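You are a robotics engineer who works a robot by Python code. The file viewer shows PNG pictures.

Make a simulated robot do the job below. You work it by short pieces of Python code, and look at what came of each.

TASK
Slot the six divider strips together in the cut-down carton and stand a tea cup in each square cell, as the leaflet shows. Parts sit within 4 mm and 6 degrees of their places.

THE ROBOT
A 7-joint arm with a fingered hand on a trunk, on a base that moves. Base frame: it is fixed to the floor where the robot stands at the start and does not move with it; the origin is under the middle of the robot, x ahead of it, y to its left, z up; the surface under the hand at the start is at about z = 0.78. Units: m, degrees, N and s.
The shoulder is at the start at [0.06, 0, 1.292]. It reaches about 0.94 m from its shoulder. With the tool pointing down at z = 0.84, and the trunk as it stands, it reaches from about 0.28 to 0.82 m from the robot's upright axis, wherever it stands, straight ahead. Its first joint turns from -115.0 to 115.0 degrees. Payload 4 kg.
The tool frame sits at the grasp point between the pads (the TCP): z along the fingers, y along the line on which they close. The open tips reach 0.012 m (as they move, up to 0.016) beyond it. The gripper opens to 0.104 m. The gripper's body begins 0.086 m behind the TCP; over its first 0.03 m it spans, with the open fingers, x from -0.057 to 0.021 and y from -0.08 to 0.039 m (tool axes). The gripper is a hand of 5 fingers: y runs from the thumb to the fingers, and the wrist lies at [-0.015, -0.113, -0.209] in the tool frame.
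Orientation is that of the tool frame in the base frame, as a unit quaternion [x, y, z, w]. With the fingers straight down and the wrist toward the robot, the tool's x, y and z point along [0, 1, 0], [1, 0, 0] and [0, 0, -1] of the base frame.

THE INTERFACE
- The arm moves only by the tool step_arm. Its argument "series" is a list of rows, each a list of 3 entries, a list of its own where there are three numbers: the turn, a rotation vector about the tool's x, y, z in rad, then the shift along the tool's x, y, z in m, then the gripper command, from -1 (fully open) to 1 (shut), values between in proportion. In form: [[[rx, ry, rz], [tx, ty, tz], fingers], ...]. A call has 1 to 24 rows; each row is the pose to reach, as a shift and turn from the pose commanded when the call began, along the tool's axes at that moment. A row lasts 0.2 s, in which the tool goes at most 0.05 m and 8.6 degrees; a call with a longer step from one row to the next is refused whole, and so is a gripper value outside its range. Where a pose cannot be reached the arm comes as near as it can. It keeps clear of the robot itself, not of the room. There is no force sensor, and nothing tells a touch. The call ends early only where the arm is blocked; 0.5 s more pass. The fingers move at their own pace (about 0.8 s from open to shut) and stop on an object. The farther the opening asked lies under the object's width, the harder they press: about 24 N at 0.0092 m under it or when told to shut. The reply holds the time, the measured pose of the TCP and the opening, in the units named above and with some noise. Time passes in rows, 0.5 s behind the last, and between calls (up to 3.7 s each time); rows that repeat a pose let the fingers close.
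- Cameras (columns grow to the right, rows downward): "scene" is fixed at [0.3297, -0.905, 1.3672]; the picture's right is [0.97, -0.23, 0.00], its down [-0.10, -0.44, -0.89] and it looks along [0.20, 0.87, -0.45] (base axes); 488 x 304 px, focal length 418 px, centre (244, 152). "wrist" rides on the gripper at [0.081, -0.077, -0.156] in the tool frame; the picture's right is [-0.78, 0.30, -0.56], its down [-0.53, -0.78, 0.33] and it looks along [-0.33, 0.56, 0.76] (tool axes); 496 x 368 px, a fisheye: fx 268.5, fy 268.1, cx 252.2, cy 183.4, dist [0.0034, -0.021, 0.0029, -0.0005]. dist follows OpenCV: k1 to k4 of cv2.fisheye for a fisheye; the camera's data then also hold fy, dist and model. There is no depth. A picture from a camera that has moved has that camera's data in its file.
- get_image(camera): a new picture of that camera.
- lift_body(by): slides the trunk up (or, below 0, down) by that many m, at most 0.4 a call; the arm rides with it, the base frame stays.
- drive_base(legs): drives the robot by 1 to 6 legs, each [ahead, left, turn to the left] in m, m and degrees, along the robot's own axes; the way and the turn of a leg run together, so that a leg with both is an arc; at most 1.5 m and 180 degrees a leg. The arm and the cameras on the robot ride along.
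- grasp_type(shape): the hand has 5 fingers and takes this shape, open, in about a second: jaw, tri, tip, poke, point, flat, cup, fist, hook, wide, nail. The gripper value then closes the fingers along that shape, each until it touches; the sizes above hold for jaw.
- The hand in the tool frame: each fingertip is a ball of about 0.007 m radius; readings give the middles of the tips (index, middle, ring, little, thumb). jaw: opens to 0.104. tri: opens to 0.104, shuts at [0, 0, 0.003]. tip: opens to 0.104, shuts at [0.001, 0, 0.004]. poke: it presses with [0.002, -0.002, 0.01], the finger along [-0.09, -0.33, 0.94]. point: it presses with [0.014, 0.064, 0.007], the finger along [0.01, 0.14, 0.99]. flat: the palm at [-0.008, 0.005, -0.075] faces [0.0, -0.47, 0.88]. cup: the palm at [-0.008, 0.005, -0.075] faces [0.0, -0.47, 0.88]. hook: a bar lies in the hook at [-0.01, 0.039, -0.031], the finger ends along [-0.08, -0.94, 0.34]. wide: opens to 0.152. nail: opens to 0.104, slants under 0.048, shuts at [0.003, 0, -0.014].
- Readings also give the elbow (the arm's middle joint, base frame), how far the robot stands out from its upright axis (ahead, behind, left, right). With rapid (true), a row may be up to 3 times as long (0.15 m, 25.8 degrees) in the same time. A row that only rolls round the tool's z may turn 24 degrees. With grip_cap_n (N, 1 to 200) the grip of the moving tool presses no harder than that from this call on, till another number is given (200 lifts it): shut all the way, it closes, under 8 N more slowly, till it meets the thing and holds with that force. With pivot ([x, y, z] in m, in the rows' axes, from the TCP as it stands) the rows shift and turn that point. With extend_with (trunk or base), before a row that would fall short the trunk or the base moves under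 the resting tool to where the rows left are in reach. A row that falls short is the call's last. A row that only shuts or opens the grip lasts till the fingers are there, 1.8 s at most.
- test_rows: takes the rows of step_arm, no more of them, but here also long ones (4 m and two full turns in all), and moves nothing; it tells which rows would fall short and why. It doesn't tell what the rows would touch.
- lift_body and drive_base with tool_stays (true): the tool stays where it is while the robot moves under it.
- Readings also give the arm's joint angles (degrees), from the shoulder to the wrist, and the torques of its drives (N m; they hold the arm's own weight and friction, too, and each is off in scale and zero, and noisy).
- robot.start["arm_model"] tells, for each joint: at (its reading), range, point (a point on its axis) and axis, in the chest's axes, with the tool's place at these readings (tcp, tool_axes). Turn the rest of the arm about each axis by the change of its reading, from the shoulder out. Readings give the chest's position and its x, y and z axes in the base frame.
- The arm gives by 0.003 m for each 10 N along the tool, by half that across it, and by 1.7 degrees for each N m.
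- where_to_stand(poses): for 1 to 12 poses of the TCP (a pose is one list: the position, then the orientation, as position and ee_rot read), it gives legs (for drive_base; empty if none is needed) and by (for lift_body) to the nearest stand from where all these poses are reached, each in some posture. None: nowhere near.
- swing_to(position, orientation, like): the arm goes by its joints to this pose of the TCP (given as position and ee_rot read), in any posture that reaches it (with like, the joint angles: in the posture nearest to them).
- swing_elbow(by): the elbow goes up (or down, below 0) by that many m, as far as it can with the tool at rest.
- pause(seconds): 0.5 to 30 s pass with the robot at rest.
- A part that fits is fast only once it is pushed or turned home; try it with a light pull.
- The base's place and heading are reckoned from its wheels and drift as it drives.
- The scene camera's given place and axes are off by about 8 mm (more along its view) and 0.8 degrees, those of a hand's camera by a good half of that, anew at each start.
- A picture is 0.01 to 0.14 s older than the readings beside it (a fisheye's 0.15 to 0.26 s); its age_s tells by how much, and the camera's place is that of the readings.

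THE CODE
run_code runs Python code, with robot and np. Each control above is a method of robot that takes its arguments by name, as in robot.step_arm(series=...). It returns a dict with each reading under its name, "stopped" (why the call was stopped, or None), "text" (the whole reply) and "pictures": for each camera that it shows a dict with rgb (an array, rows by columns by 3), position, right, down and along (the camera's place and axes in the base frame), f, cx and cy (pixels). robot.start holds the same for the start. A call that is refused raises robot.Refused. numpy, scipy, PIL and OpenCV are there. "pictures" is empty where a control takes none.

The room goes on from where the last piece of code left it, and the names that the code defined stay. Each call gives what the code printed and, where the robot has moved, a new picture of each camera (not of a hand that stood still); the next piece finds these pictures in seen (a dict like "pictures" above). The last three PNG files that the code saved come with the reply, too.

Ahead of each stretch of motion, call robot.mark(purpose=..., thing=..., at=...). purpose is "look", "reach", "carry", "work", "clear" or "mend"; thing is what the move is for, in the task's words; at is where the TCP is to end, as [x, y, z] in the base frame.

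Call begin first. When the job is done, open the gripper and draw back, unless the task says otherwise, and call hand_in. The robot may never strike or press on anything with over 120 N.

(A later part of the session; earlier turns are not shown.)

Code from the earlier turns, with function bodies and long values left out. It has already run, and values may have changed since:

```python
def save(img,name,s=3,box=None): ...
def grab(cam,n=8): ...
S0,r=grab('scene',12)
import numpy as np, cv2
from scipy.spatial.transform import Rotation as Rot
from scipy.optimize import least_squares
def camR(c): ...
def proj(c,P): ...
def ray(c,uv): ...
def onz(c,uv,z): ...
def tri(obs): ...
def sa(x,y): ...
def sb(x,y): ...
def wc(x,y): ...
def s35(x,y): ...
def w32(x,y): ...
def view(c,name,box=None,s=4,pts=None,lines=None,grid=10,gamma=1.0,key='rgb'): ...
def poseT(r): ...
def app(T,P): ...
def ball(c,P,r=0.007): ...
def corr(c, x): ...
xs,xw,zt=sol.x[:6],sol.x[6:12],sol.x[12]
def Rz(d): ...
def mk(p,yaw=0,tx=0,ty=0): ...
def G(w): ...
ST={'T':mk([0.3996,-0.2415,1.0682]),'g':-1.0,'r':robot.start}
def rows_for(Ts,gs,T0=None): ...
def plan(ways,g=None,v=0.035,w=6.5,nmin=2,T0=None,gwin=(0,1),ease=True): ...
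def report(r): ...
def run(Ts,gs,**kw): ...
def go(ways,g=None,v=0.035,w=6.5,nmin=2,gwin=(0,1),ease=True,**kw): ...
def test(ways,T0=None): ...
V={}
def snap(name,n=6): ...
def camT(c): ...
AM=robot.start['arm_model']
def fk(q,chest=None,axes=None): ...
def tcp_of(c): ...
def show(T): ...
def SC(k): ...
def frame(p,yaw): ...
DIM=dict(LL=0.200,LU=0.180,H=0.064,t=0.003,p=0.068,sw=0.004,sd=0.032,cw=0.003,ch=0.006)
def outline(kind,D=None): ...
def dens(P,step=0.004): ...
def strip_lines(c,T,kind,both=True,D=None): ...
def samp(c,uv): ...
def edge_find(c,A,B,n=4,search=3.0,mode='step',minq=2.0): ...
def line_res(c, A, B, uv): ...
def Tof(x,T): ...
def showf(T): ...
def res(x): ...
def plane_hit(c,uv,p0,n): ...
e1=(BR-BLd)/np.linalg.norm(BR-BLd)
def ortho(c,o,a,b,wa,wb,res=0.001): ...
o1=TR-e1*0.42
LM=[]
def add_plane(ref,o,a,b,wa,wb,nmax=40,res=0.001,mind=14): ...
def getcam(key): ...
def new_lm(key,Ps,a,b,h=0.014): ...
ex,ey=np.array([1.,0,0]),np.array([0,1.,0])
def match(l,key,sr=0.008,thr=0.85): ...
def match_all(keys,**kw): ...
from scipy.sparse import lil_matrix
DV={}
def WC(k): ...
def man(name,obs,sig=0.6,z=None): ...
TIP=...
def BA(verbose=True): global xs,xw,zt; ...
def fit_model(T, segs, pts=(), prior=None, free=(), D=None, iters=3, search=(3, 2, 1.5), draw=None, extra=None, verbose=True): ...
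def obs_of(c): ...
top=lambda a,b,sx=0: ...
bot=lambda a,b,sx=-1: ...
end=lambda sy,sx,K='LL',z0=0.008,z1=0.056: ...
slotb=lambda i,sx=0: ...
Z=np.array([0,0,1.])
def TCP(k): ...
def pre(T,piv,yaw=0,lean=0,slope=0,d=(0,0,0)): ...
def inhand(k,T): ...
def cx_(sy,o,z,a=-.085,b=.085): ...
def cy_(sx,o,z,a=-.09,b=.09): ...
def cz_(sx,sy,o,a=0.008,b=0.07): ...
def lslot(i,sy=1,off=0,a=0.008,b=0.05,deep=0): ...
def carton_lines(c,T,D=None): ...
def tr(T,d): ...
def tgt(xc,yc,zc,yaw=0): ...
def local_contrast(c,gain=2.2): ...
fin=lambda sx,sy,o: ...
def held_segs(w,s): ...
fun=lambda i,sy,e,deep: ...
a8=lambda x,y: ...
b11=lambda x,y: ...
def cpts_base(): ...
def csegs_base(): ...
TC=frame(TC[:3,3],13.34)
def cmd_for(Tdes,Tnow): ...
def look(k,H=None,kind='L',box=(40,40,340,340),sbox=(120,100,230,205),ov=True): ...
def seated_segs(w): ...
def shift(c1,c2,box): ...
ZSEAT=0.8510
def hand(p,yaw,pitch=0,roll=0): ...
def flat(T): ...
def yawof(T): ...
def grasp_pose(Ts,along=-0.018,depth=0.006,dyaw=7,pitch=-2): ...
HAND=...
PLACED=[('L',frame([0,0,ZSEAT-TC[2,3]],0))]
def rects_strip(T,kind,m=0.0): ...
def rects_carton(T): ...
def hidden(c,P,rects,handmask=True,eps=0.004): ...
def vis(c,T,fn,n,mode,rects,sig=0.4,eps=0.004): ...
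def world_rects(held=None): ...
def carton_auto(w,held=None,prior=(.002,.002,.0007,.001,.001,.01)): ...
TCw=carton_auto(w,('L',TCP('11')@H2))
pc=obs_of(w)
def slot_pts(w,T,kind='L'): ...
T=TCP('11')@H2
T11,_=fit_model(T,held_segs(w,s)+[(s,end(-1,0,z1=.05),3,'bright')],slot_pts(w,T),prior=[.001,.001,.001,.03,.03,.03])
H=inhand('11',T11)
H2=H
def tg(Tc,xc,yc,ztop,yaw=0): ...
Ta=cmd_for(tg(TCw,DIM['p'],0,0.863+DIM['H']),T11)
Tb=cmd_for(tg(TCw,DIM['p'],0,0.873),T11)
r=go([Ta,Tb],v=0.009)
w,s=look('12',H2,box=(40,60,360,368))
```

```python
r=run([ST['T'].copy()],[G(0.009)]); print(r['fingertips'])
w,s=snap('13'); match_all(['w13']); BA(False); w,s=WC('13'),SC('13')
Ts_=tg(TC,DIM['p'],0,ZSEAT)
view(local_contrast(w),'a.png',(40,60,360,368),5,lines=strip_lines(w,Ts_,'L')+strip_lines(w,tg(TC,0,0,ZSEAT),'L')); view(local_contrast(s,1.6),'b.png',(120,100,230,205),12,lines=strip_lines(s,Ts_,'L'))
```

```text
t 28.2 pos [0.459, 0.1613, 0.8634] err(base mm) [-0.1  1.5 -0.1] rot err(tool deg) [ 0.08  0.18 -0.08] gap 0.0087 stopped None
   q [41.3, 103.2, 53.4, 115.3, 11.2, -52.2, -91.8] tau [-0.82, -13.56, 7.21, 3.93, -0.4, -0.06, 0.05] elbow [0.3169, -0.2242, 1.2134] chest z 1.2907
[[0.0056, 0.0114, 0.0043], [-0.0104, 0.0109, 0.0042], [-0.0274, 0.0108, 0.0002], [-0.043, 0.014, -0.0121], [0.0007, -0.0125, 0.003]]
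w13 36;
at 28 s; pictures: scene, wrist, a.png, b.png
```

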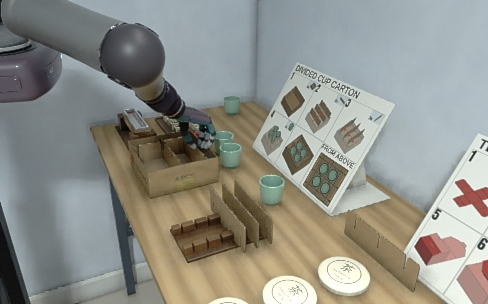

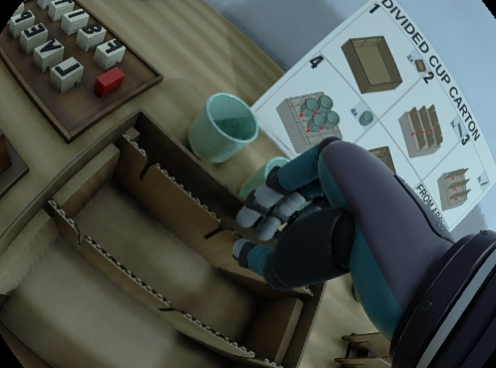

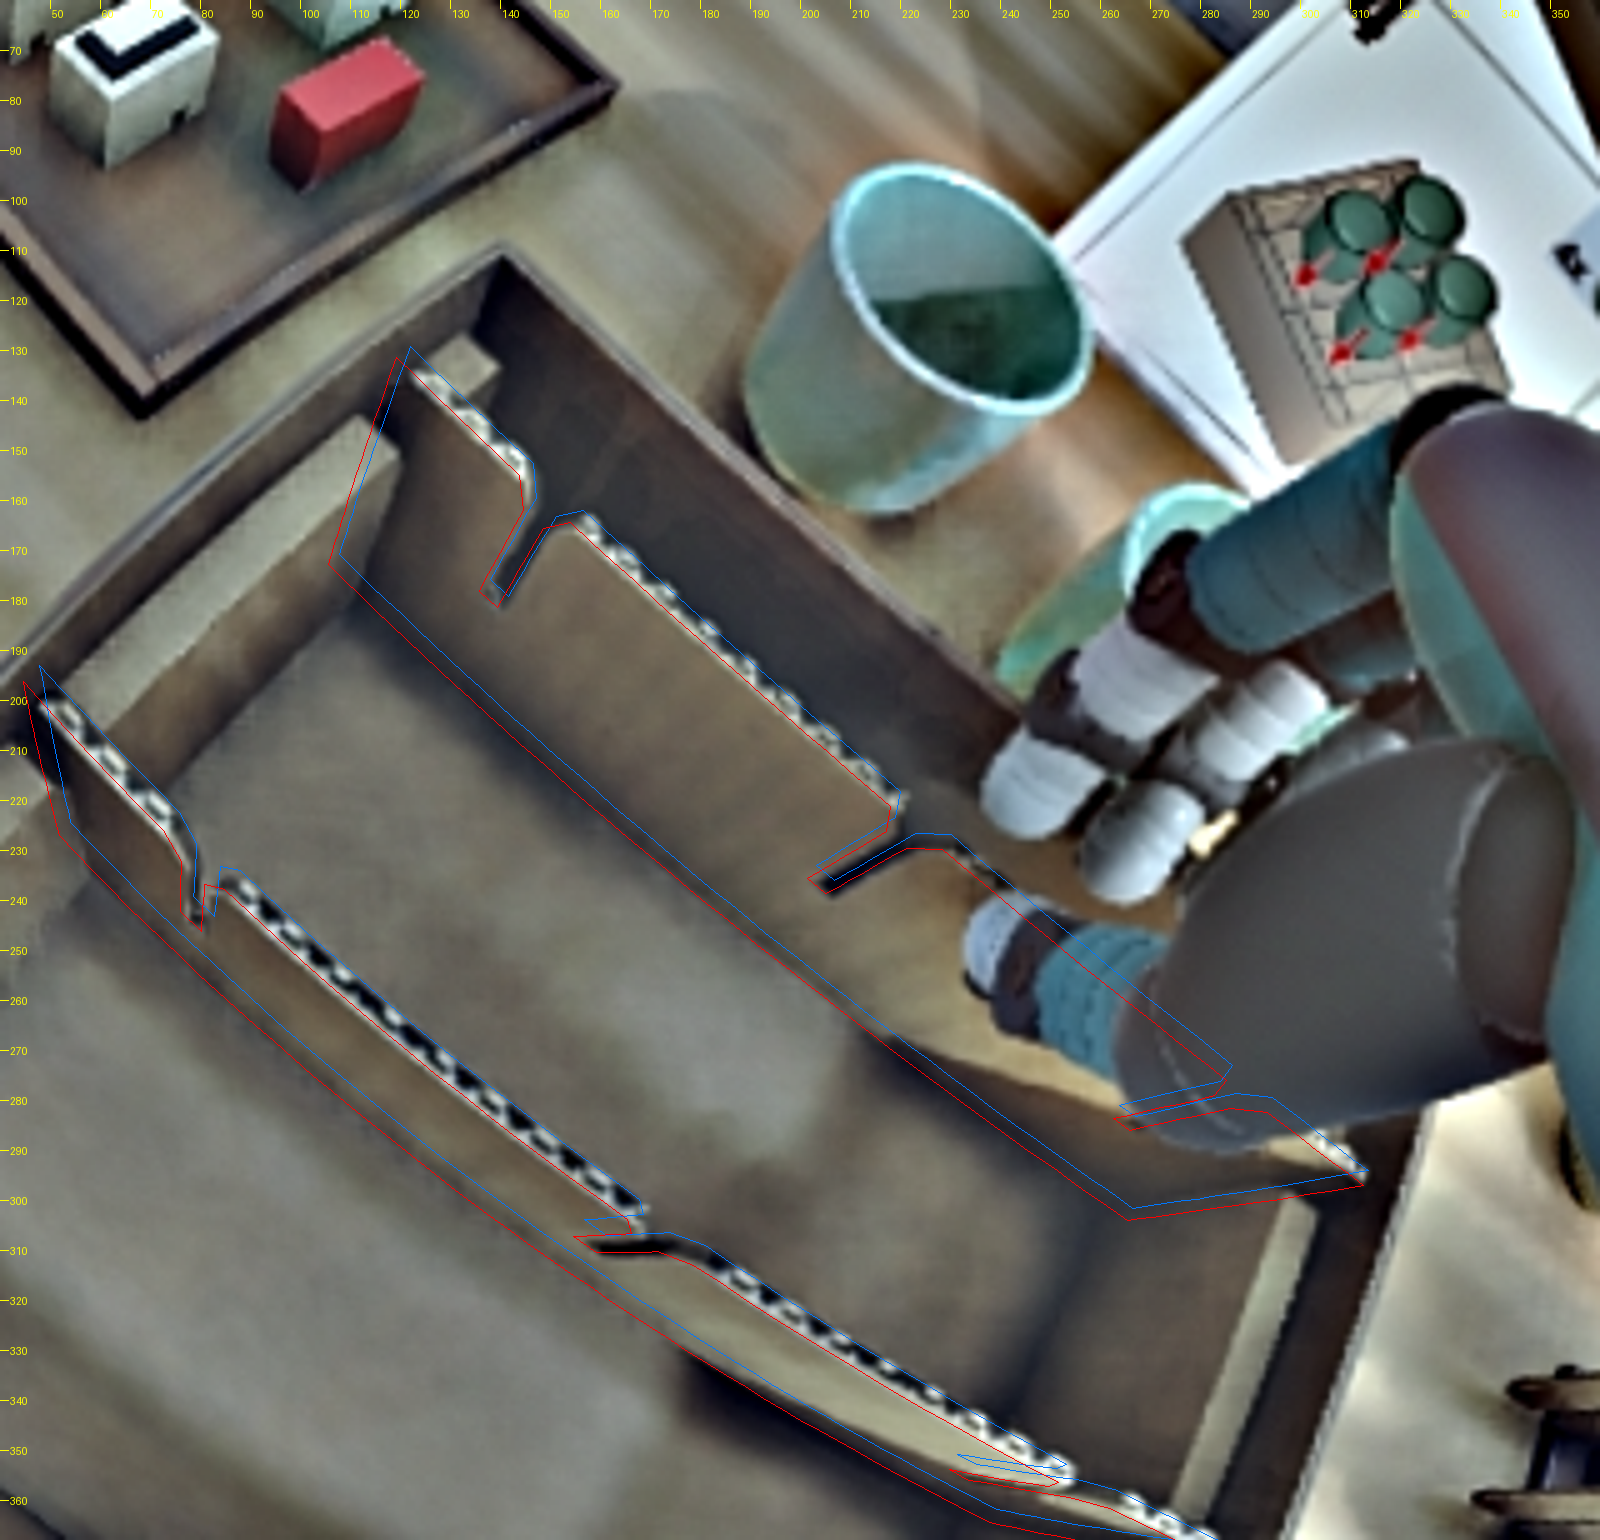

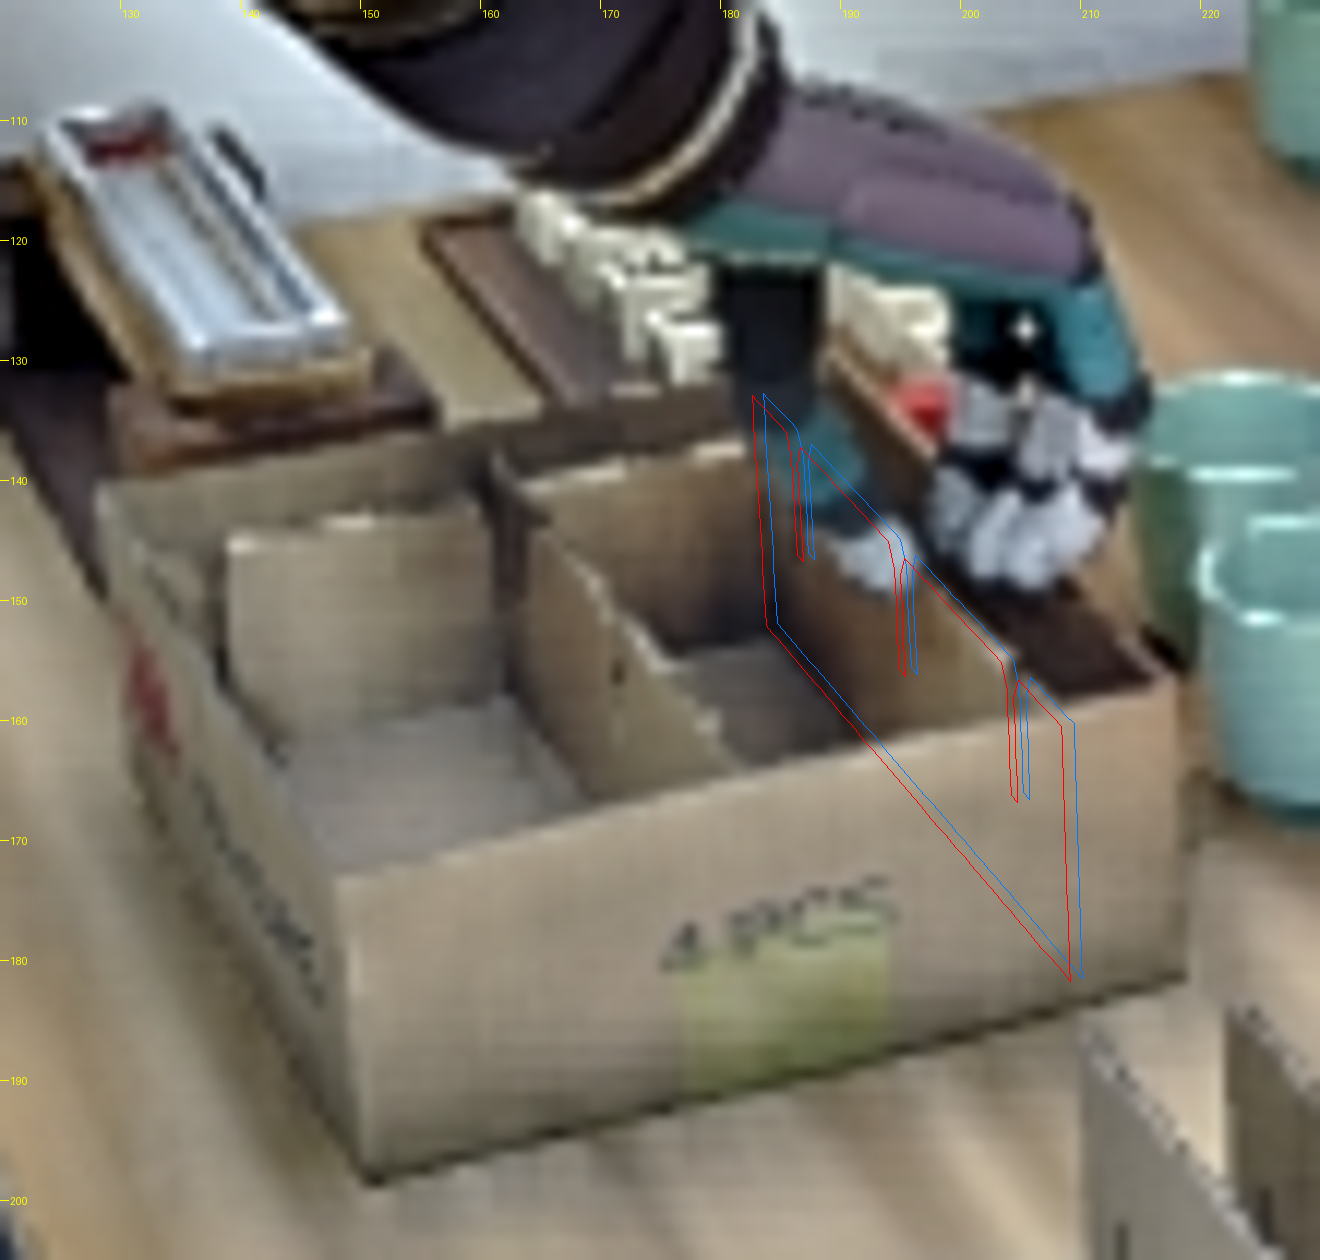

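```python
PLACED.append(('L',frame([DIM['p'],0,ZSEAT-TC[2,3]],0)))
DIM['Hc']=0.0765
s0,w0,w1,w2,w3=SC('13'),WC('0'),WC('1'),WC('2'),WC('3')
def lr_obs():
    s0,w0,w1,w2,w3=SC('13'),WC('0'),WC('1'),WC('2'),WC('3')
    segs=[(s0,bot(.095,-.095),4,'step',1),(s0,end(1,-1),2,'step'),(s0,end(-1,1,z0=.035),1,'step'),(s0,top(-.078,-.095,1),1,'step'),(s0,top(-.01,-.06,1),3,'step'),(w0,bot(.095,-.03),3,'step',1),(w0,end(1,-1),2,'step'),(w0,top(-.01,-.06,1),2,'step'),(w1,end(1,-1),2,'step'),(w2,end(1,-1),2,'step'),(w2,top(-.01,-.06,1),2,'step')]
    pts=[(s0,slotb(1),np.array((354.4,228.2)),.5),(s0,slotb(0),np.array((377.5,247.3)),.5),(s0,slotb(-1),np.array((403.9,268.6)),.5),(w0,slotb(0),np.array((259.7,130)),.7),(w0,slotb(-1),np.array((283.5,143.8)),.7)]
    return segs,pts
TLr,_=fit_model(frame([0.759,-0.309,0.8475],12.9),*lr_obs(),prior=[.01,.01,.001,.002,.002,.05])
Tg=grasp_pose(TLr,depth=0.007,dyaw=9,pitch=-4); print(show(Tg))
T0=ST['T'].copy()
test([tr(T0,0.04*Z),tr(Tg,0.045*Z),Tg,tr(Tg,0.09*Z)])
view(local_contrast(w2,1.5),'a.png',(315,85,430,190),12,lines=strip_lines(w2,TLr,'L'))
```

```text
[ 0.7619 -0.3066  0.8465] yaw, lean(about y), slope(about x) [12.39 -0.   -0.01] sd mm [0.56 0.35 0.61] deg [0.11 0.11 0.38] {}
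  res px {0: [0.3, 0.2, 0.1, 0.0], 1: [0.0, -0.1], 2: [-0.3], 3: [0.0], 4: [0.1, 0.0, 0.0], 5: [0.4, 0.4, 0.1], 6: [0.1, 0.4], 7: [0.1, 0.0], 8: [0.1, 0.1], 9: [0.1, -0.0], 10: [-0.3, 0.2]} rest [ 1.2 -0.1  0.1 -0.4 -1.2  0.2 -1.6 -0.2 -1.7 -1.1]
[ 0.7662 -0.3251  0.8392] yaw,pitch,roll [21.39 -4.   -0.  ]
would fall short: row 2, 3, 4 (row 2: joint 4 at its end (1 is at the shoulder); short by 0.041 m and 0.0 degrees; no clear posture reaches the last pose from here; it does with the base 0.1 m ahead and 0.0 to the left; it does with the tool turned by [-28.0, -11.0, -2.0] degrees about the base axes; with extend_with the robot looks for a place from which the rows are in reach)
fingertips at the last pose, as now bent (base frame): [[0.774, -0.315, 0.925], [0.781, -0.331, 0.925], [0.787, -0.345, 0.929], [0.794, -0.36, 0.942], [0.755, -0.329, 0.925]]
at 28 s; pictures: scene, wrist, a.png
```

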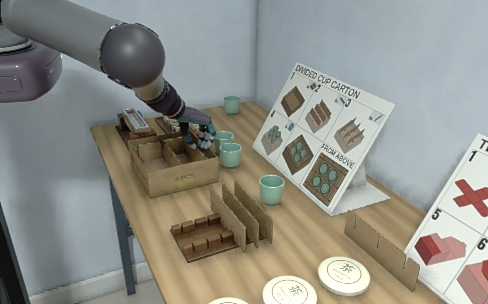

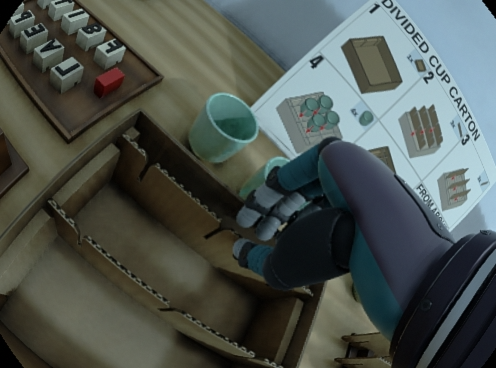

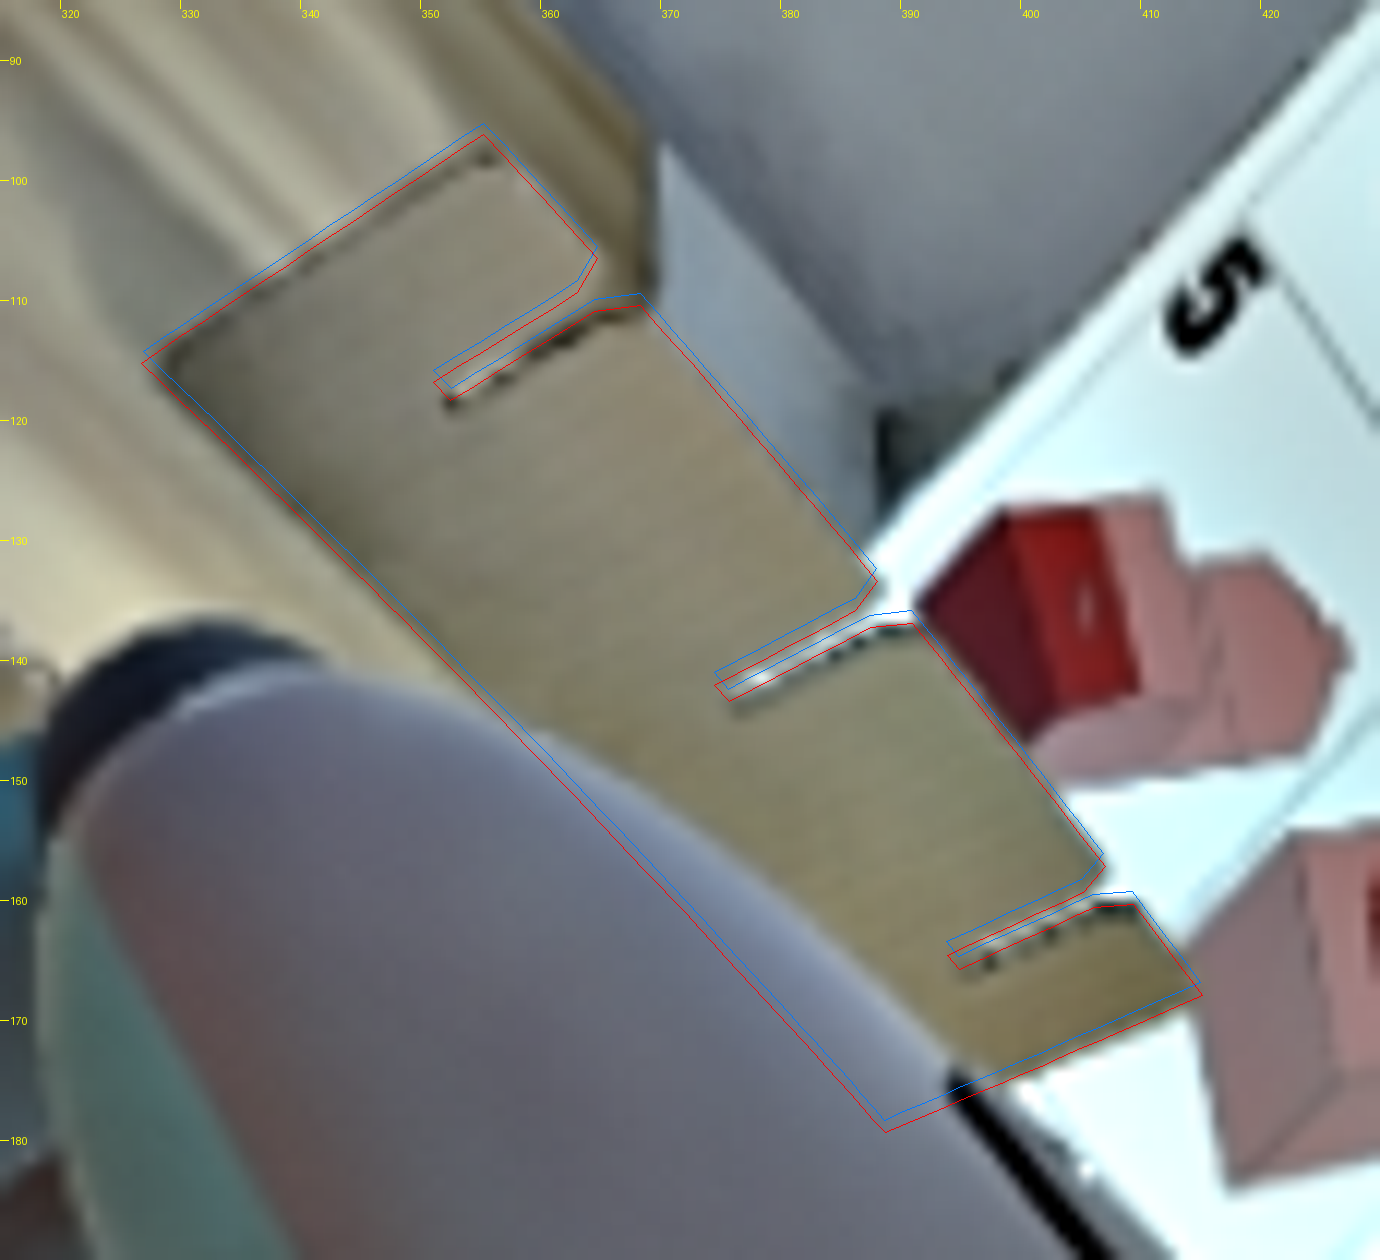

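```python
RNG=np.array(AM['range'],float)
def ik(T,q0,chest=(0,0,1.2915),head=0,wq=1e-3):
    C=frame(chest,head); Tl=np.linalg.inv(C)@T; q0=np.array(q0,float)
    def f(q):
        D=np.linalg.inv(Tl)@fk(q); return np.r_[D[:3,3]*100,Rot.from_matrix(D[:3,:3]).as_rotvec()*20,(q-q0)*wq]
    s=least_squares(f,np.clip(q0,RNG[:,0]+1,RNG[:,1]-1),bounds=(RNG[:,0],RNG[:,1])); return s.x,np.linalg.norm(s.fun[:3])*10
q=ST['r']['joint angles']
for al,roll,dz in [(-0.018,0,0),(-0.018,0,-0.2),(0.052,0,0),(0.052,0,-0.12),(0.018,0,-0.15),(-0.018,-10,-0.15),(-0.018,10,-0.15),(0.052,-8,0)]:
    T=hand(app(TLr,[0,al,-0.007])[0],21.4,-4,roll); qq,e=ik(T,[60,90,60,40,40,-20,-120],(0,0,1.2915+dz)); print(al,roll,dz,np.round(qq),round(e,1))
cellp=lambda i,j,z:np.r_[app(TC,[i*DIM['p']/2,j*DIM['p']/2,0])[0][:2],z]
PS={'near slot':hand(np.r_[app(TC,[-DIM['p'],-0.018,0])[0][:2],0.865],23,-5),
'U1':hand([0.482,-0.164,0.85],14),'U3':hand([0.544,-0.15,0.85],14),
'Uins-':hand(np.r_[app(TC,[0.018,-DIM['p'],0])[0][:2],0.85],113),'Uins0':hand(np.r_[app(TC,[0.018,0,0])[0][:2],0.85],113),'Uins+':hand(np.r_[app(TC,[0.018,DIM['p'],0])[0][:2],0.85],113),
'farcup':hand([0.648,0.58,0.835],45),'Lr':Tg}
for k,T in PS.items():
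    print(k); 
    try: test([tr(T0,0.05*Z),T])
    except Exception as e: print(e)
P7=lambda T:[float(a) for a in np.r_[T[:3,3],Rot.from_matrix(T[:3,:3]).as_quat()]]
print(robot.where_to_stand(poses=[P7(T) for T in PS.values()])['text'])
print(robot.where_to_stand(poses=[P7(T) for k,T in PS.items() if k!='farcup'])['text'])
```

```text
-0.018 0 0 [ 33. 110.  31.   2.  13.  43. -78.] 27.1
-0.018 0 -0.2 [  54.   83.   62.   60.   90.  -21. -172.] 32.7
0.052 0 0 [ 29. 110.  31.   2.  12.  47. -74.] 3.0
0.052 0 -0.12 [  51.   88.   58.   62.   90.  -17. -172.] 23.0
0.018 0 -0.15 [  53.   86.   59.   61.   90.  -18. -172.] 27.4
-0.018 -10 -0.15 [ 36.  88.  22.  23.  14.  41. -73.] 0.0
-0.018 10 -0.15 [  55.   90.   67.   57.   90.  -23. -172.] 41.1
0.052 -8 0 [ 32. 101.  24.  24.  20.  30. -81.] 0.0
near slot
every row is in reach
fingertips at the last pose, as now bent (base frame): [[0.328, 0.137, 0.862], [0.335, 0.122, 0.862], [0.342, 0.107, 0.866], [0.349, 0.093, 0.878], [0.309, 0.123, 0.861]]
U1
every row is in reach
fingertips at the last pose, as now bent (base frame): [[0.491, -0.155, 0.846], [0.495, -0.172, 0.846], [0.5, -0.187, 0.85], [0.506, -0.202, 0.862], [0.47, -0.166, 0.847]]
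U3
every row is in reach
fingertips at the last pose, as now bent (base frame): [[0.553, -0.141, 0.846], [0.557, -0.157, 0.846], [0.562, -0.173, 0.85], [0.568, -0.188, 0.862], [0.532, -0.152, 0.847]]
Uins-
every row is in reach
fingertips at the last pose, as now bent (base frame): [[0.409, 0.104, 0.846], [0.425, 0.111, 0.846], [0.439, 0.118, 0.85], [0.453, 0.126, 0.862], [0.423, 0.086, 0.847]]
Uins0
every row is in reach
fingertips at the last pose, as now bent (base frame): [[0.393, 0.173, 0.846], [0.408, 0.18, 0.846], [0.423, 0.187, 0.85], [0.437, 0.195, 0.862], [0.407, 0.154, 0.847]]
Uins+
every row is in reach
fingertips at the last pose, as now bent (base frame): [[0.376, 0.242, 0.846], [0.392, 0.249, 0.846], [0.406, 0.256, 0.85], [0.42, 0.264, 0.862], [0.391, 0.223, 0.847]]
farcup
would fall short: row 2 (row 2: joint 7 at its end (1 is at the shoulder); short by 0.058 m and 3.0 degrees; no clear posture reaches the last pose from here; it does with the base 0.1 m ahead and 0.0 to the left and the trunk moved by -0.15; with extend_with the robot looks for a place from which the rows are in reach)
fingertips at the last pose, as now bent (base frame): [[0.651, 0.593, 0.831], [0.663, 0.581, 0.831], [0.675, 0.57, 0.835], [0.688, 0.56, 0.847], [0.639, 0.572, 0.832]]
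Lr
would fall short: row 2 (row 2: joint 4 at its end (1 is at the shoulder); short by 0.056 m and 0.0 degrees; no clear posture reaches the last pose from here; it does with the base 0.1 m ahead and 0.0 to the left and the trunk moved by -0.15; with extend_with the robot looks for a place from which the rows are in reach)
fingertips at the last pose, as now bent (base frame): [[0.774, -0.315, 0.835], [0.78, -0.331, 0.835], [0.787, -0.345, 0.839], [0.794, -0.36, 0.852], [0.755, -0.329, 0.835]]
legs: None
by: None
legs: [[0.15, -0.15, 0.0]]
by: 0.0
at 28 s; pictures: scene, wrist
```

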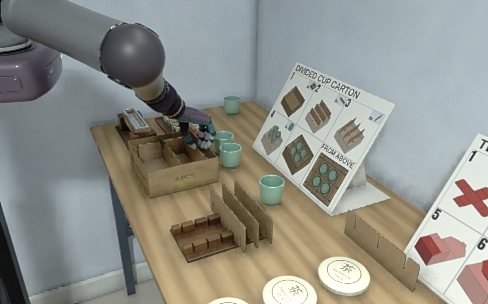

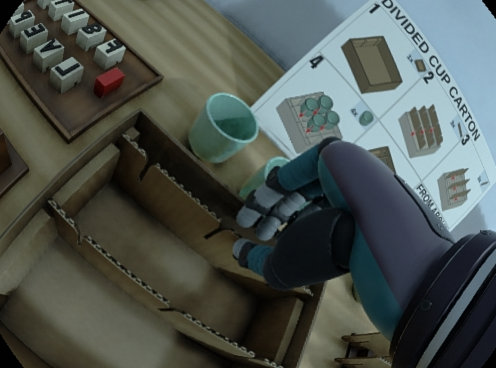

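```python
w0=WC('0'); print('table edge',[np.round(onz(w0,w32(*p),zt),3) for p in [(0,855),(300,965),(600,1030),(1150,1055)]])
print('leg foot',onz(SC('0'),s35(460,1030),0),'base rim',[np.round(tri([(WC('0'),np.array(w32(223,1105))),(WC('1'),np.array(w32(198,1148))),(WC('3'),np.array((67.5,360)))])[0],3)])
for sh in [(0.06,-0.13),(0.04,-0.16),(0.08,-0.08)]:
    d=-np.r_[sh,0]; print('shift',sh)
    seq=[tr(T0,0.06*Z),tr(Tg,d+0.045*Z),tr(Tg,d),tr(Tg,d+0.1*Z),tr(PS['near slot'],d+0.07*Z),tr(PS['near slot'],d),tr(PS['U1'],d+0.05*Z),tr(PS['U1'],d),tr(PS['Uins+'],d+0.08*Z),tr(PS['Uins+'],d),tr(PS['Uins-'],d)]
    print(robot.test_rows(series=rows_for(seq,[0]*len(seq)))['text'].split('\n')[0])
    print('  ',[np.round(ik(T,q)[0]) for T in (seq[2],seq[5])])
```

```text
table edge [array([ 0.254, -0.02 ,  0.783]), array([ 0.296, -0.179,  0.783]), array([ 0.333, -0.334,  0.783]), array([ 0.446, -0.814,  0.783])]
leg foot [0.1863 0.5245 0.    ] base rim [array([ 0.079, -0.186,  0.262])]
shift (0.06, -0.13)
would fall short: row 5, 6, 7 (row 5: the arm would meet the robot's body; short by 0.086 m and 0.0 degrees; another posture of the arm reaches the last pose; with extend_with the robot looks for a place from which the rows are in reach)
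   [array([ 40.,  94.,  35.,  46.,   8.,  22., -76.]), array([ 24., 127.,  49., 127.,  -4., -92., -83.])]
shift (0.04, -0.16)
would fall short: row 5, 6, 7 (row 5: the arm would meet the robot's body; short by 0.06 m and 0.0 degrees; another posture of the arm reaches the last pose; with extend_with the robot looks for a place from which the rows are in reach)
   [array([ 35.,  95.,  34.,  44.,   8.,  21., -73.]), array([ 18., 125.,  56., 123.,   1., -90., -83.])]
shift (0.08, -0.08)
would fall short: row 5, 6, 7 (row 5: the arm would meet the robot's body; short by 0.114 m and 0.0 degrees; another posture of the arm reaches the last pose; with extend_with the robot looks for a place from which the rows are in reach)
   [array([ 45.,  96.,  37.,  44.,   6.,  26., -80.]), array([ 34., 124.,  37., 133., -11., -91., -82.])]
at 28 s; pictures: scene, wrist
```

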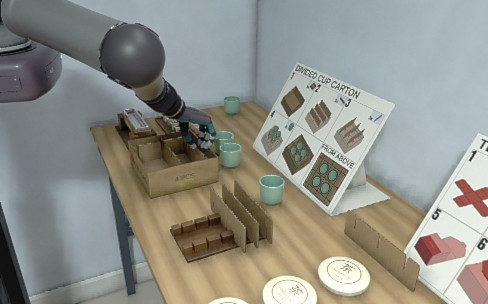

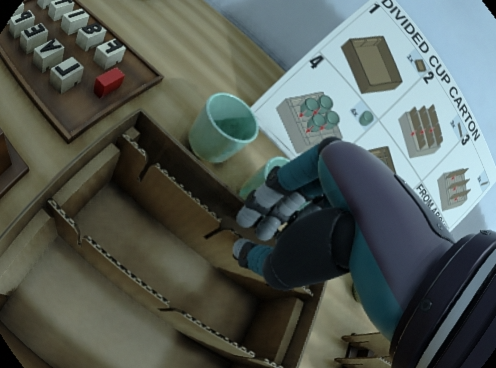

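```python
for sh in [(0.0,-0.2),(0.0,-0.26),(0.02,-0.24),(0.03,-0.3),(-0.01,-0.3)]:
    d=-np.r_[sh,0]; print('shift',sh)
    seq=[tr(T0,0.06*Z),tr(Tg,d+0.045*Z),tr(Tg,d),tr(Tg,d+0.1*Z),tr(PS['near slot'],d+0.07*Z),tr(PS['near slot'],d),tr(PS['U1'],d+0.05*Z),tr(PS['U1'],d),tr(PS['Uins+'],d+0.08*Z),tr(PS['Uins+'],d),tr(PS['Uins-'],d)]
    print(robot.test_rows(series=rows_for(seq,[0]*len(seq)))['text'].split('\n')[0])
    print('  ',[np.round(ik(T,q)[0]) for T in (seq[2],seq[5])])
seq=[tr(T0,0.06*Z),tr(PS['U3'],0.1*Z),tr(PS['near slot'],0.07*Z),PS['near slot']]
print(robot.test_rows(series=rows_for(seq,[0]*len(seq)))['text'].split('\n')[0])
```

```text
shift (0.0, -0.2)
every row is in reach
   [array([ 27.,  98.,  33.,  33.,   6.,  24., -65.]), array([ 10., 121.,  63., 115.,   8., -86., -83.])]
shift (0.0, -0.26)
every row is in reach
   [array([ 22.,  95.,  29.,  40.,  11.,  17., -63.]), array([ -3., 119.,  69., 106.,  14., -86., -80.])]
shift (0.02, -0.24)
every row is in reach
   [array([ 27.,  93.,  30.,  46.,  12.,  15., -68.]), array([  0., 122.,  67., 111.,  11., -89., -80.])]
shift (0.03, -0.3)
every row is in reach
   [array([ 22.,  90.,  28.,  54.,  19.,   8., -69.]), array([-13., 119.,  72., 101.,  16., -89., -77.])]
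shift (-0.01, -0.3)
every row is in reach
   [array([ 17.,  95.,  26.,  39.,  12.,  16., -59.]), array([-10., 116.,  72.,  99.,  18., -83., -79.])]
would fall short: row 3, 4 (row 3: the arm would meet the robot's body; short by 0.006 m and 0.0 degrees; another posture of the arm reaches the last pose; with extend_with the robot looks for a place from which the rows are in reach)
at 28 s; pictures: scene, wrist
```

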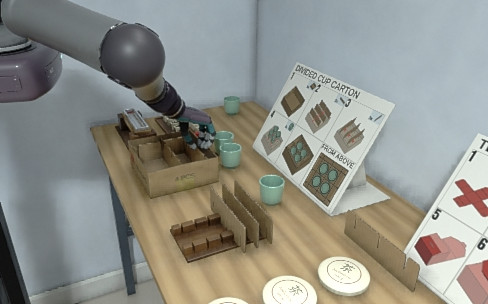

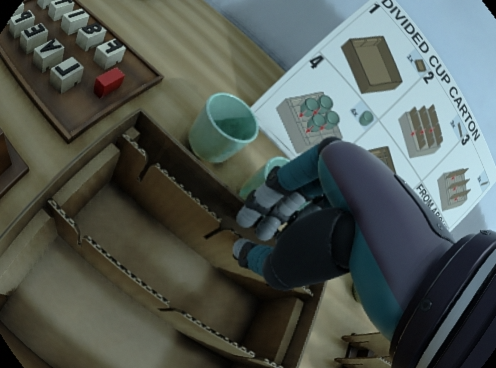

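```python
robot.mark(purpose='clear',thing='second slots-up divider strip',at=[float(a) for a in T0[:3,3]+[0.03,0,0.065]])
r=go([tr(T0,0.03*Z),tr(T0,0.065*Z+[0.03,0,0])],g=G(0.022),v=0.03,gwin=(0.4,1))
robot.mark(purpose='reach',thing='third slots-up divider strip',at=[float(a) for a in Tg[:3,3]])
b0=r['robot x, y, heading']
r=robot.drive_base(legs=[[0.02,-0.25,0]]); print(r['text'])
b1=r['robot x, y, heading']; ST['r']=r
Tbefore=ST['T'].copy()
ST['T']=frame([b1[0],b1[1],0],b1[2])@np.linalg.inv(frame([b0[0],b0[1],0],b0[2]))@ST['T']
w,s=snap('14'); print(show(tcp_of(w)),'|',show(ST['T']))
match_all(['w14'],sr=0.015)
w=WC('14'); d=np.array([l['obs']['w14']-proj(w,l['P'])[0] for l in LM if 'w14' in l['obs'] and len(l['obs'])>2]); print(d.mean(0),d.std(0))
view(w,'a.png',None,3.2,grid=20,lines=carton_lines(w,TC)+strip_lines(w,TLr,'L'))
```

```text
t 29.6 pos [0.4868, 0.161, 0.9268] err(base mm) [-2.3  1.2 -1.7] rot err(tool deg) [ 0.08  0.18 -0.08] gap 0.0229 stopped None
   q [40.2, 93.9, 60.2, 117.2, 24.0, -50.7, -95.4] tau [-1.04, -14.41, 7.8, 2.6, -0.5, 0.06, 0.11] elbow [0.3257, -0.2259, 1.269] chest z 1.2931
clock: 31.8
position: [0.508, -0.0985, 0.9264]
ee_rot: [0.547, 0.836, 0.043, 0.023]
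finger_gap: 0.0229
shape: jaw
fingertips: [[0.0056, 0.0182, 0.0045], [-0.0119, 0.0179, 0.0041], [-0.0268, 0.017, 0.0012], [-0.043, 0.0202, -0.0118], [0.0001, -0.0181, 0.0033]]
joint angles: [40.1, 94.0, 60.2, 117.2, 23.9, -50.7, -95.4]
joint torques: [-1.12, -14.63, 7.66, 2.3, -0.38, 0.09, 0.04]
elbow: [0.3466, -0.4836, 1.2698]
trunk travel left (down, up): [-0.873, 0.117]
robot x, y, heading: [0.0184, -0.2573, -0.4]
stands out: [0.548, 0.276, 0.276, 0.303]
chest position: [0.023, -0.2556, 1.292]
chest axes: [[1.0, -0.0057, -0.0016], [0.0057, 1.0, 0.0], [0.0016, 0.0, 1.0]]
[ 0.5084 -0.0968  0.9269] yaw,pitch,roll [23.72 -5.7   0.51] | [ 0.5073 -0.0997  0.9285] yaw,pitch,roll [23.71 -5.75  0.36]
w14 57; 
[0.2984 1.1087] [0.4118 0.447 ]
at 32 s; pictures: scene, wrist, a.png
```

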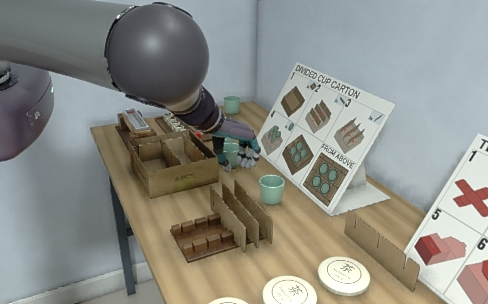

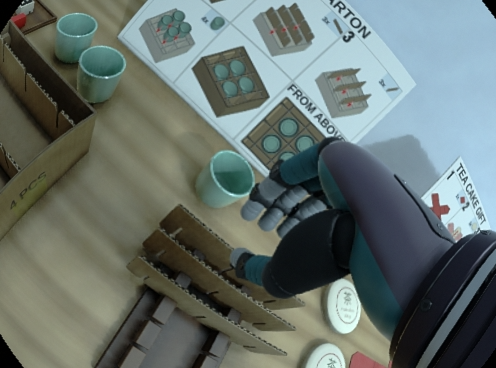

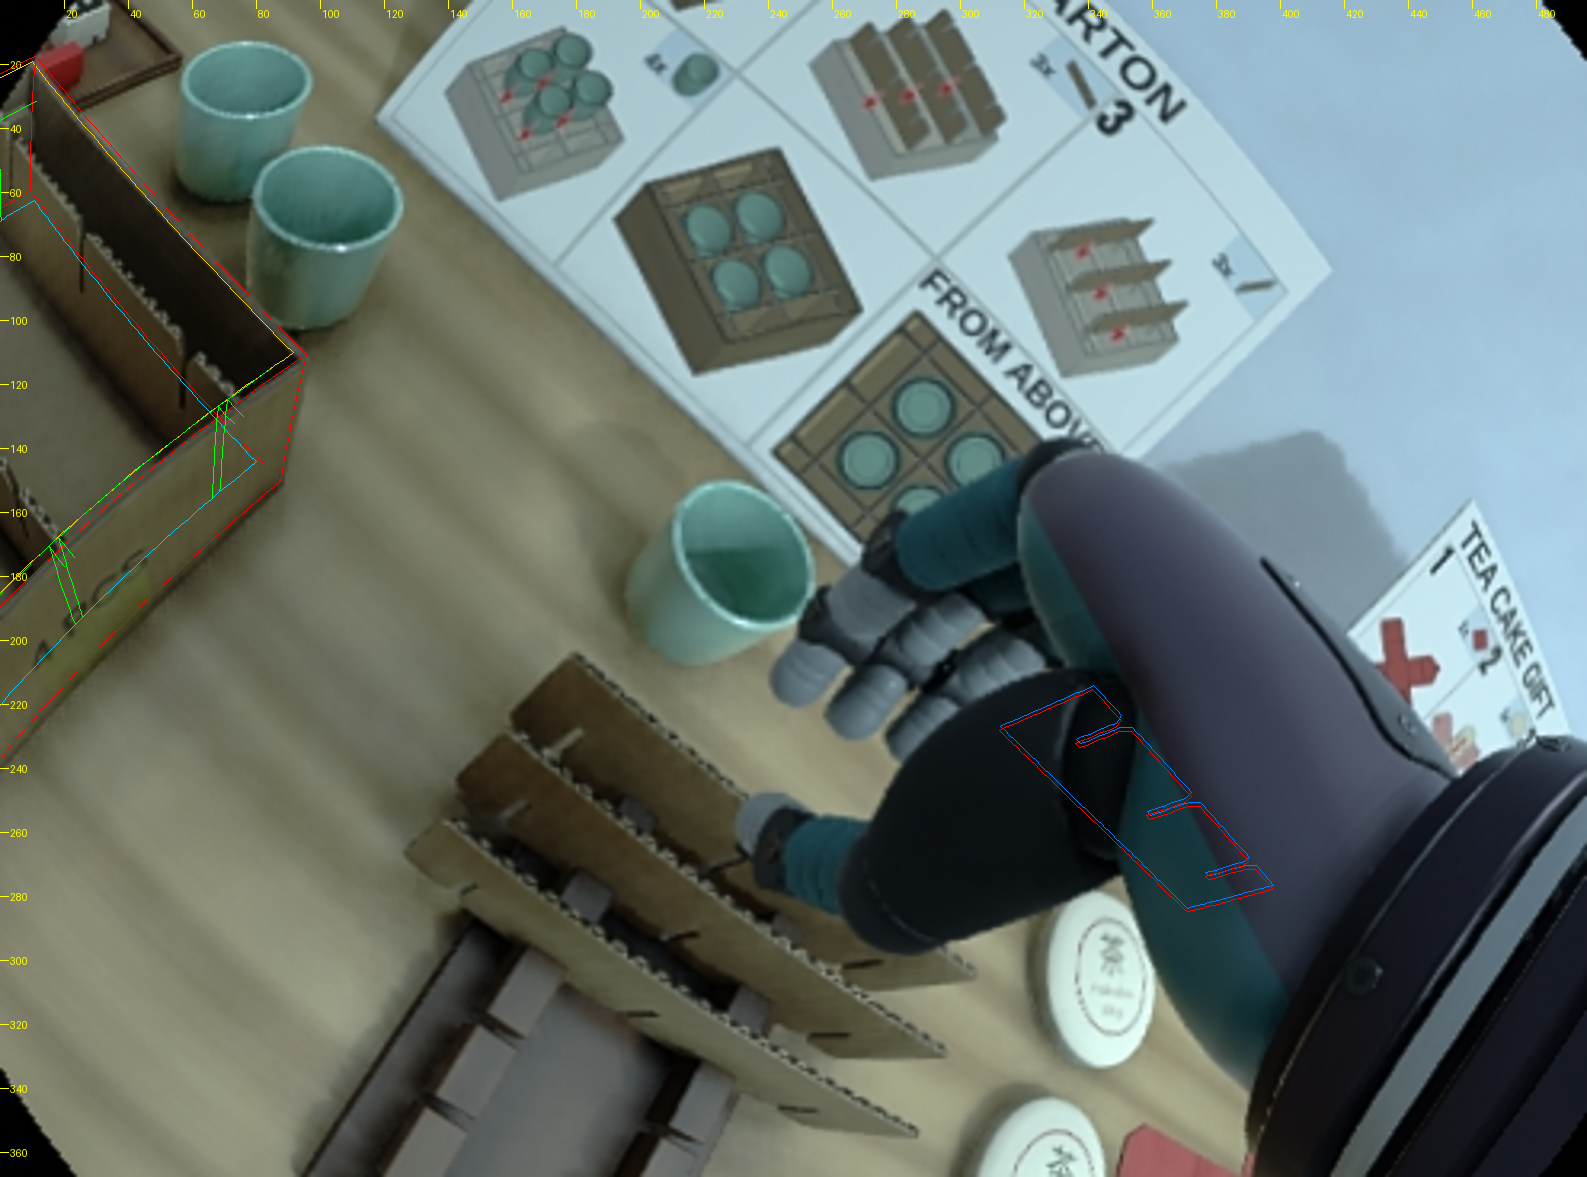

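```python
SO={0:np.zeros(3),1:np.zeros(3)}; SP={0:np.zeros(3),1:np.array([b1[0],b1[1],0])}; ST['stand']=1; V['14']['stand']=1
_snap=snap
def snap(name,n=6):
    w,s=_snap(name,n); V[name]['stand']=ST['stand']; return w,s
def standcam(k,so=None):
    c=V[k]['w']; st=V[k].get('stand',0); so=SO[st] if so is None else so
    if st==0: return c
    R=Rz(np.degrees(so[2])); d=dict(c); d['position']=R@(np.array(c['position'])-SP[st])+SP[st]+[so[0],so[1],0]
    for n in('right','down','along'): d[n]=R@np.array(c[n])
    return d
def WC(k): return corr(corr(standcam(k),DV.get(k,np.zeros(6))),xw)
def TCP(k): return tcp_of(corr(standcam(k),DV.get(k,np.zeros(6))))
from scipy.optimize._numdiff import approx_derivative, group_columns
def BA(verbose=True):
    global xs,xw,zt
    Ls=[l for l in LM if len(l['obs'])>1]
    wk=sorted({k[1:] for l in Ls for k in l['obs'] if k[0]=='w'}|{t[1] for t in TIP}); nv=len(wk); ns=len(SO)-1; o0=13+3*ns; o=o0+6*nv
    keys=sorted({k for l in Ls for k in l['obs']})
    idx={k:[i for i,l in enumerate(Ls) if k in l['obs']] for k in keys}
    uvs={k:np.array([Ls[i]['obs'][k] for i in idx[k]]) for k in keys}; sg={k:np.array([Ls[i].get('sig',0.3) for i in idx[k]])[:,None] for k in keys}
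    zi=[i for i,l in enumerate(Ls) if l.get('z') is not None]
    def res(x):
        X=x[o:].reshape(-1,3); r=[]; so={0:np.zeros(3),**{j+1:x[13+3*j:16+3*j] for j in range(ns)}}
        cw={k:corr(standcam(k,so[V[k].get('stand',0)]),x[o0+6*i:o0+6+6*i]) for i,k in enumerate(wk)}; s=corr(S0,x[:6])
        for k in keys:
            c=s if k[0]=='s' else corr(cw[k[1:]],x[6:12]); r.append(((proj(c,X[idx[k]])-uvs[k])/sg[k]).ravel())
        r.append([(X[i,2]-x[12]-Ls[i]['z'])/0.001 for i in zi])
        for cam,k,i,uv in TIP:
            P=app(tcp_of(cw[k]),V[k]['r']['fingertips'][i]); c=s if cam=='s' else corr(cw[k],x[6:12]); r.append((proj(c,P)[0]-uv)/1.0)
        r+=[x[:3]/0.008,x[3:6]/0.006,x[6:9]/0.005,x[9:12]/0.003,[(x[12]-0.78)/0.005],x[13:o0]/np.tile([.006,.006,.01],ns),x[o0:o]/np.tile([0.0012]*3+[0.0006]*3,nv)]
        return np.concatenate(r)
    x0=np.r_[xs,xw,zt,np.concatenate([SO[j+1] for j in range(ns)]),np.concatenate([DV.get(k,np.zeros(6)) for k in wk]),np.concatenate([l['P'] for l in Ls])]
    n=len(res(x0)); Sp=lil_matrix((n,len(x0)),dtype=int); Sp[:,:o0]=1; row=0
    for k in keys:
        for i in idx[k]:
            Sp[row:row+2,o+3*i:o+3*i+3]=1
            if k[0]=='w': j=wk.index(k[1:]); Sp[row:row+2,o0+6*j:o0+6*j+6]=1
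            row+=2
    for i in zi: Sp[row,o+3*i+2]=1; row+=1
    for cam,k,i,uv in TIP: j=wk.index(k); Sp[row:row+2,o0+6*j:o0+6*j+6]=1; row+=2
    for j in range(o): Sp[row+j,j]=1
    gr=group_columns(Sp); x=x0.copy()
    for it in range(8):
        r=res(x); J=approx_derivative(res,x,method='2-point',abs_step=1e-6,sparsity=(Sp,gr)).tocsr(); w=1/(1+(r/2.0)**2); w[-o:]=1
        Hh=(J.T@J.multiply(w[:,None])).toarray(); Hh[np.diag_indices_from(Hh)]+=10.; dx=-np.linalg.solve(Hh,J.T@(w*r)); x+=dx
        if np.abs(dx[:o]).max()<1e-5: break
    xs,xw,zt=x[:6],x[6:12],x[12]
    for j in range(ns): SO[j+1]=x[13+3*j:16+3*j]
    for i,k in enumerate(wk): DV[k]=x[o0+6*i:o0+6+6*i]
    for l,P in zip(Ls,x[o:].reshape(-1,3)): l['P']=P
    if verbose:
        sd=np.sqrt(np.diag(np.linalg.inv(Hh))); f=lambda a:str(np.round(np.r_[np.degrees(a[:3]),a[3:6]*1000],2))
        print('scene',f(xs),'wrist',f(xw),'sd',f(sd[6:12]),'table',round(zt,4),'stands',{j:np.round([v[0]*1000,v[1]*1000,np.degrees(v[2])],2) for j,v in SO.items() if j},'n>3',(np.abs(r)>3).sum(),len(r))
# more landmarks: the type tray's letters and both leaflets from closer views
w4=WC('4')
def plane_of(sel):
    P=np.array([l['P'] for l in LM if sel(l) and len(l['obs'])>2]); c=P.mean(0); n=np.linalg.svd(P-c)[2][2]; return c,n
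c1,nn1=plane_of(lambda l:l.get('a') is e1); print(c1,nn1)
a1=np.cross(nn1,Z); a1/=np.linalg.norm(a1); a1*=np.sign(a1@e1); b1_=np.cross(nn1,a1); b1_*=-np.sign(b1_[2]); o1b=o1-nn1*((o1-c1)@nn1)
new_lm('w14',[P for P in add_plane(WC('14'),o1b+a1*0.005+b1_*0.005,a1,b1_,0.40,0.265,60,mind=20) if not hidden(WC('14'),P+b1_*0.02+a1*0.02,[])],a1,b1_)
new_lm('w4',[P for P in add_plane(w4,o1b+a1*0.005+b1_*0.005,a1,b1_,0.2,0.15,25,mind=20)],a1,b1_)
zl=tri([(WC('4'),np.array((100,86))),(WC('11'),np.array((55,106.5)))])[0]; print('letter',zl)
new_lm('w4',[onz(w4,uv,zl[2]) for uv in [(100,86),(83,68),(66,54),(131,68),(114,51),(98,39),(54,41)]],ex,ey,0.009)
ks=['w'+k for k in V if k not in('8','13')]
match_all(ks+['s0']); BA()
Tt=TCP('14'); print(show(Tt),'|',show(ST['T']))
```

```text
[0.774  0.0491 0.9258] [-0.8498 -0.1748  0.4973]
letter [0.4406 0.3936 0.8039]
w0 45; w1 26; w2 35; w3 75; w4 71; w5 99; w6 106; w7 107; w9 38; w10 31; w11 80; w12 91; w14 57; s0 93; 
scene [ 0.06  0.81 -0.12 -3.54 -2.99  2.56] wrist [ 0.34  0.25 -0.18 -1.52  0.29 -0.12] sd [0.08 0.08 0.07 0.4  0.46 0.9 ] table 0.783 stands {1: array([-0.76,  2.9 , -0.07])} n>3 7 2596
[ 0.5079 -0.0946  0.9274] yaw,pitch,roll [23.65 -5.73  0.46] | [ 0.5073 -0.0997  0.9285] yaw,pitch,roll [23.71 -5.75  0.36]
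at 32 s; pictures: none, as the robot has not moved
```

```python
ST['T']=tr(ST['T'],[0.0002,0.0038,0]); ST['T'][:3,:3]=Rz(-0.06)@ST['T'][:3,:3]
TLr,_=fit_model(frame([0.759,-0.309,0.848],12.9),*lr_obs(),prior=[.01,.01,.001,.002,.002,.05])
Tg=grasp_pose(TLr,depth=0.007,dyaw=9,pitch=-3); print(show(Tg))
T0=ST['T'].copy()
r=go([hand(0.4*T0[:3,3]+0.6*Tg[:3,3]+[-.01,0,0.04],22,-4),tr(Tg,0.045*Z)],v=0.04); print(r['fingertips'])
w,s=snap('15'); match_all(['w15']); BA(); w,s=WC('15'),SC('15'); print(show(TCP('15')),'|',show(ST['T']))
view(local_contrast(w,1.5),'a.png',(60,110,340,330),5.6,lines=strip_lines(w,TLr,'L')); view(local_contrast(s,1.5),'b.png',(310,150,440,304),9,lines=strip_lines(s,TLr,'L'))
```

```text
[ 0.7616 -0.3067  0.8463] yaw, lean(about y), slope(about x) [12.31 -0.   -0.01] sd mm [0.58 0.35 0.64] deg [0.11 0.11 0.38] {}
  res px {0: [0.4, 0.2, 0.1, 0.0], 1: [0.0, -0.1], 2: [-0.3], 3: [0.0], 4: [0.1, 0.0, 0.0], 5: [0.4, 0.4, 0.1], 6: [0.1, 0.4], 7: [0.1, 0.0], 8: [0.1, 0.1], 9: [0.1, -0.0], 10: [-0.2, 0.2]} rest [ 1.2 -0.1  0.1 -0.5 -1.2  0.1 -1.6 -0.2 -1.6 -1.1]
[ 0.7659 -0.3252  0.839 ] yaw,pitch,roll [21.31 -3.    0.  ]
t 34.8 pos [0.7665, -0.3269, 0.8819] err(base mm) [ 0.6 -1.7 -2.1] rot err(tool deg) [ 0.24  0.23 -0.12] gap 0.0229 stopped None
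   q [14.9, 82.3, 5.2, 54.0, 60.2, 20.7, -90.5] tau [-0.77, -24.06, 2.24, -4.77, 0.78, -0.17, 0.03] elbow [0.4157, -0.3469, 1.34] chest z 1.2922
[[0.0056, 0.0182, 0.0045], [-0.0119, 0.0179, 0.0041], [-0.0268, 0.017, 0.0012], [-0.043, 0.0202, -0.0118], [0.0001, -0.0181, 0.0033]]
w15 15; 
scene [ 0.09  0.76  0.   -2.55 -2.05  1.64] wrist [ 0.3   0.14 -0.14 -1.08  0.11 -0.1 ] sd [0.08 0.06 0.06 0.36 0.45 0.91] table 0.7824 stands {1: array([-1.09,  3.35, -0.1 ])} n>3 7 2632
[ 0.7659 -0.3252  0.8815] yaw,pitch,roll [21.34 -2.91  0.09] | [ 0.7659 -0.3252  0.884 ] yaw,pitch,roll [21.31 -3.    0.  ]
at 35 s; pictures: scene, wrist, a.png, b.png
```

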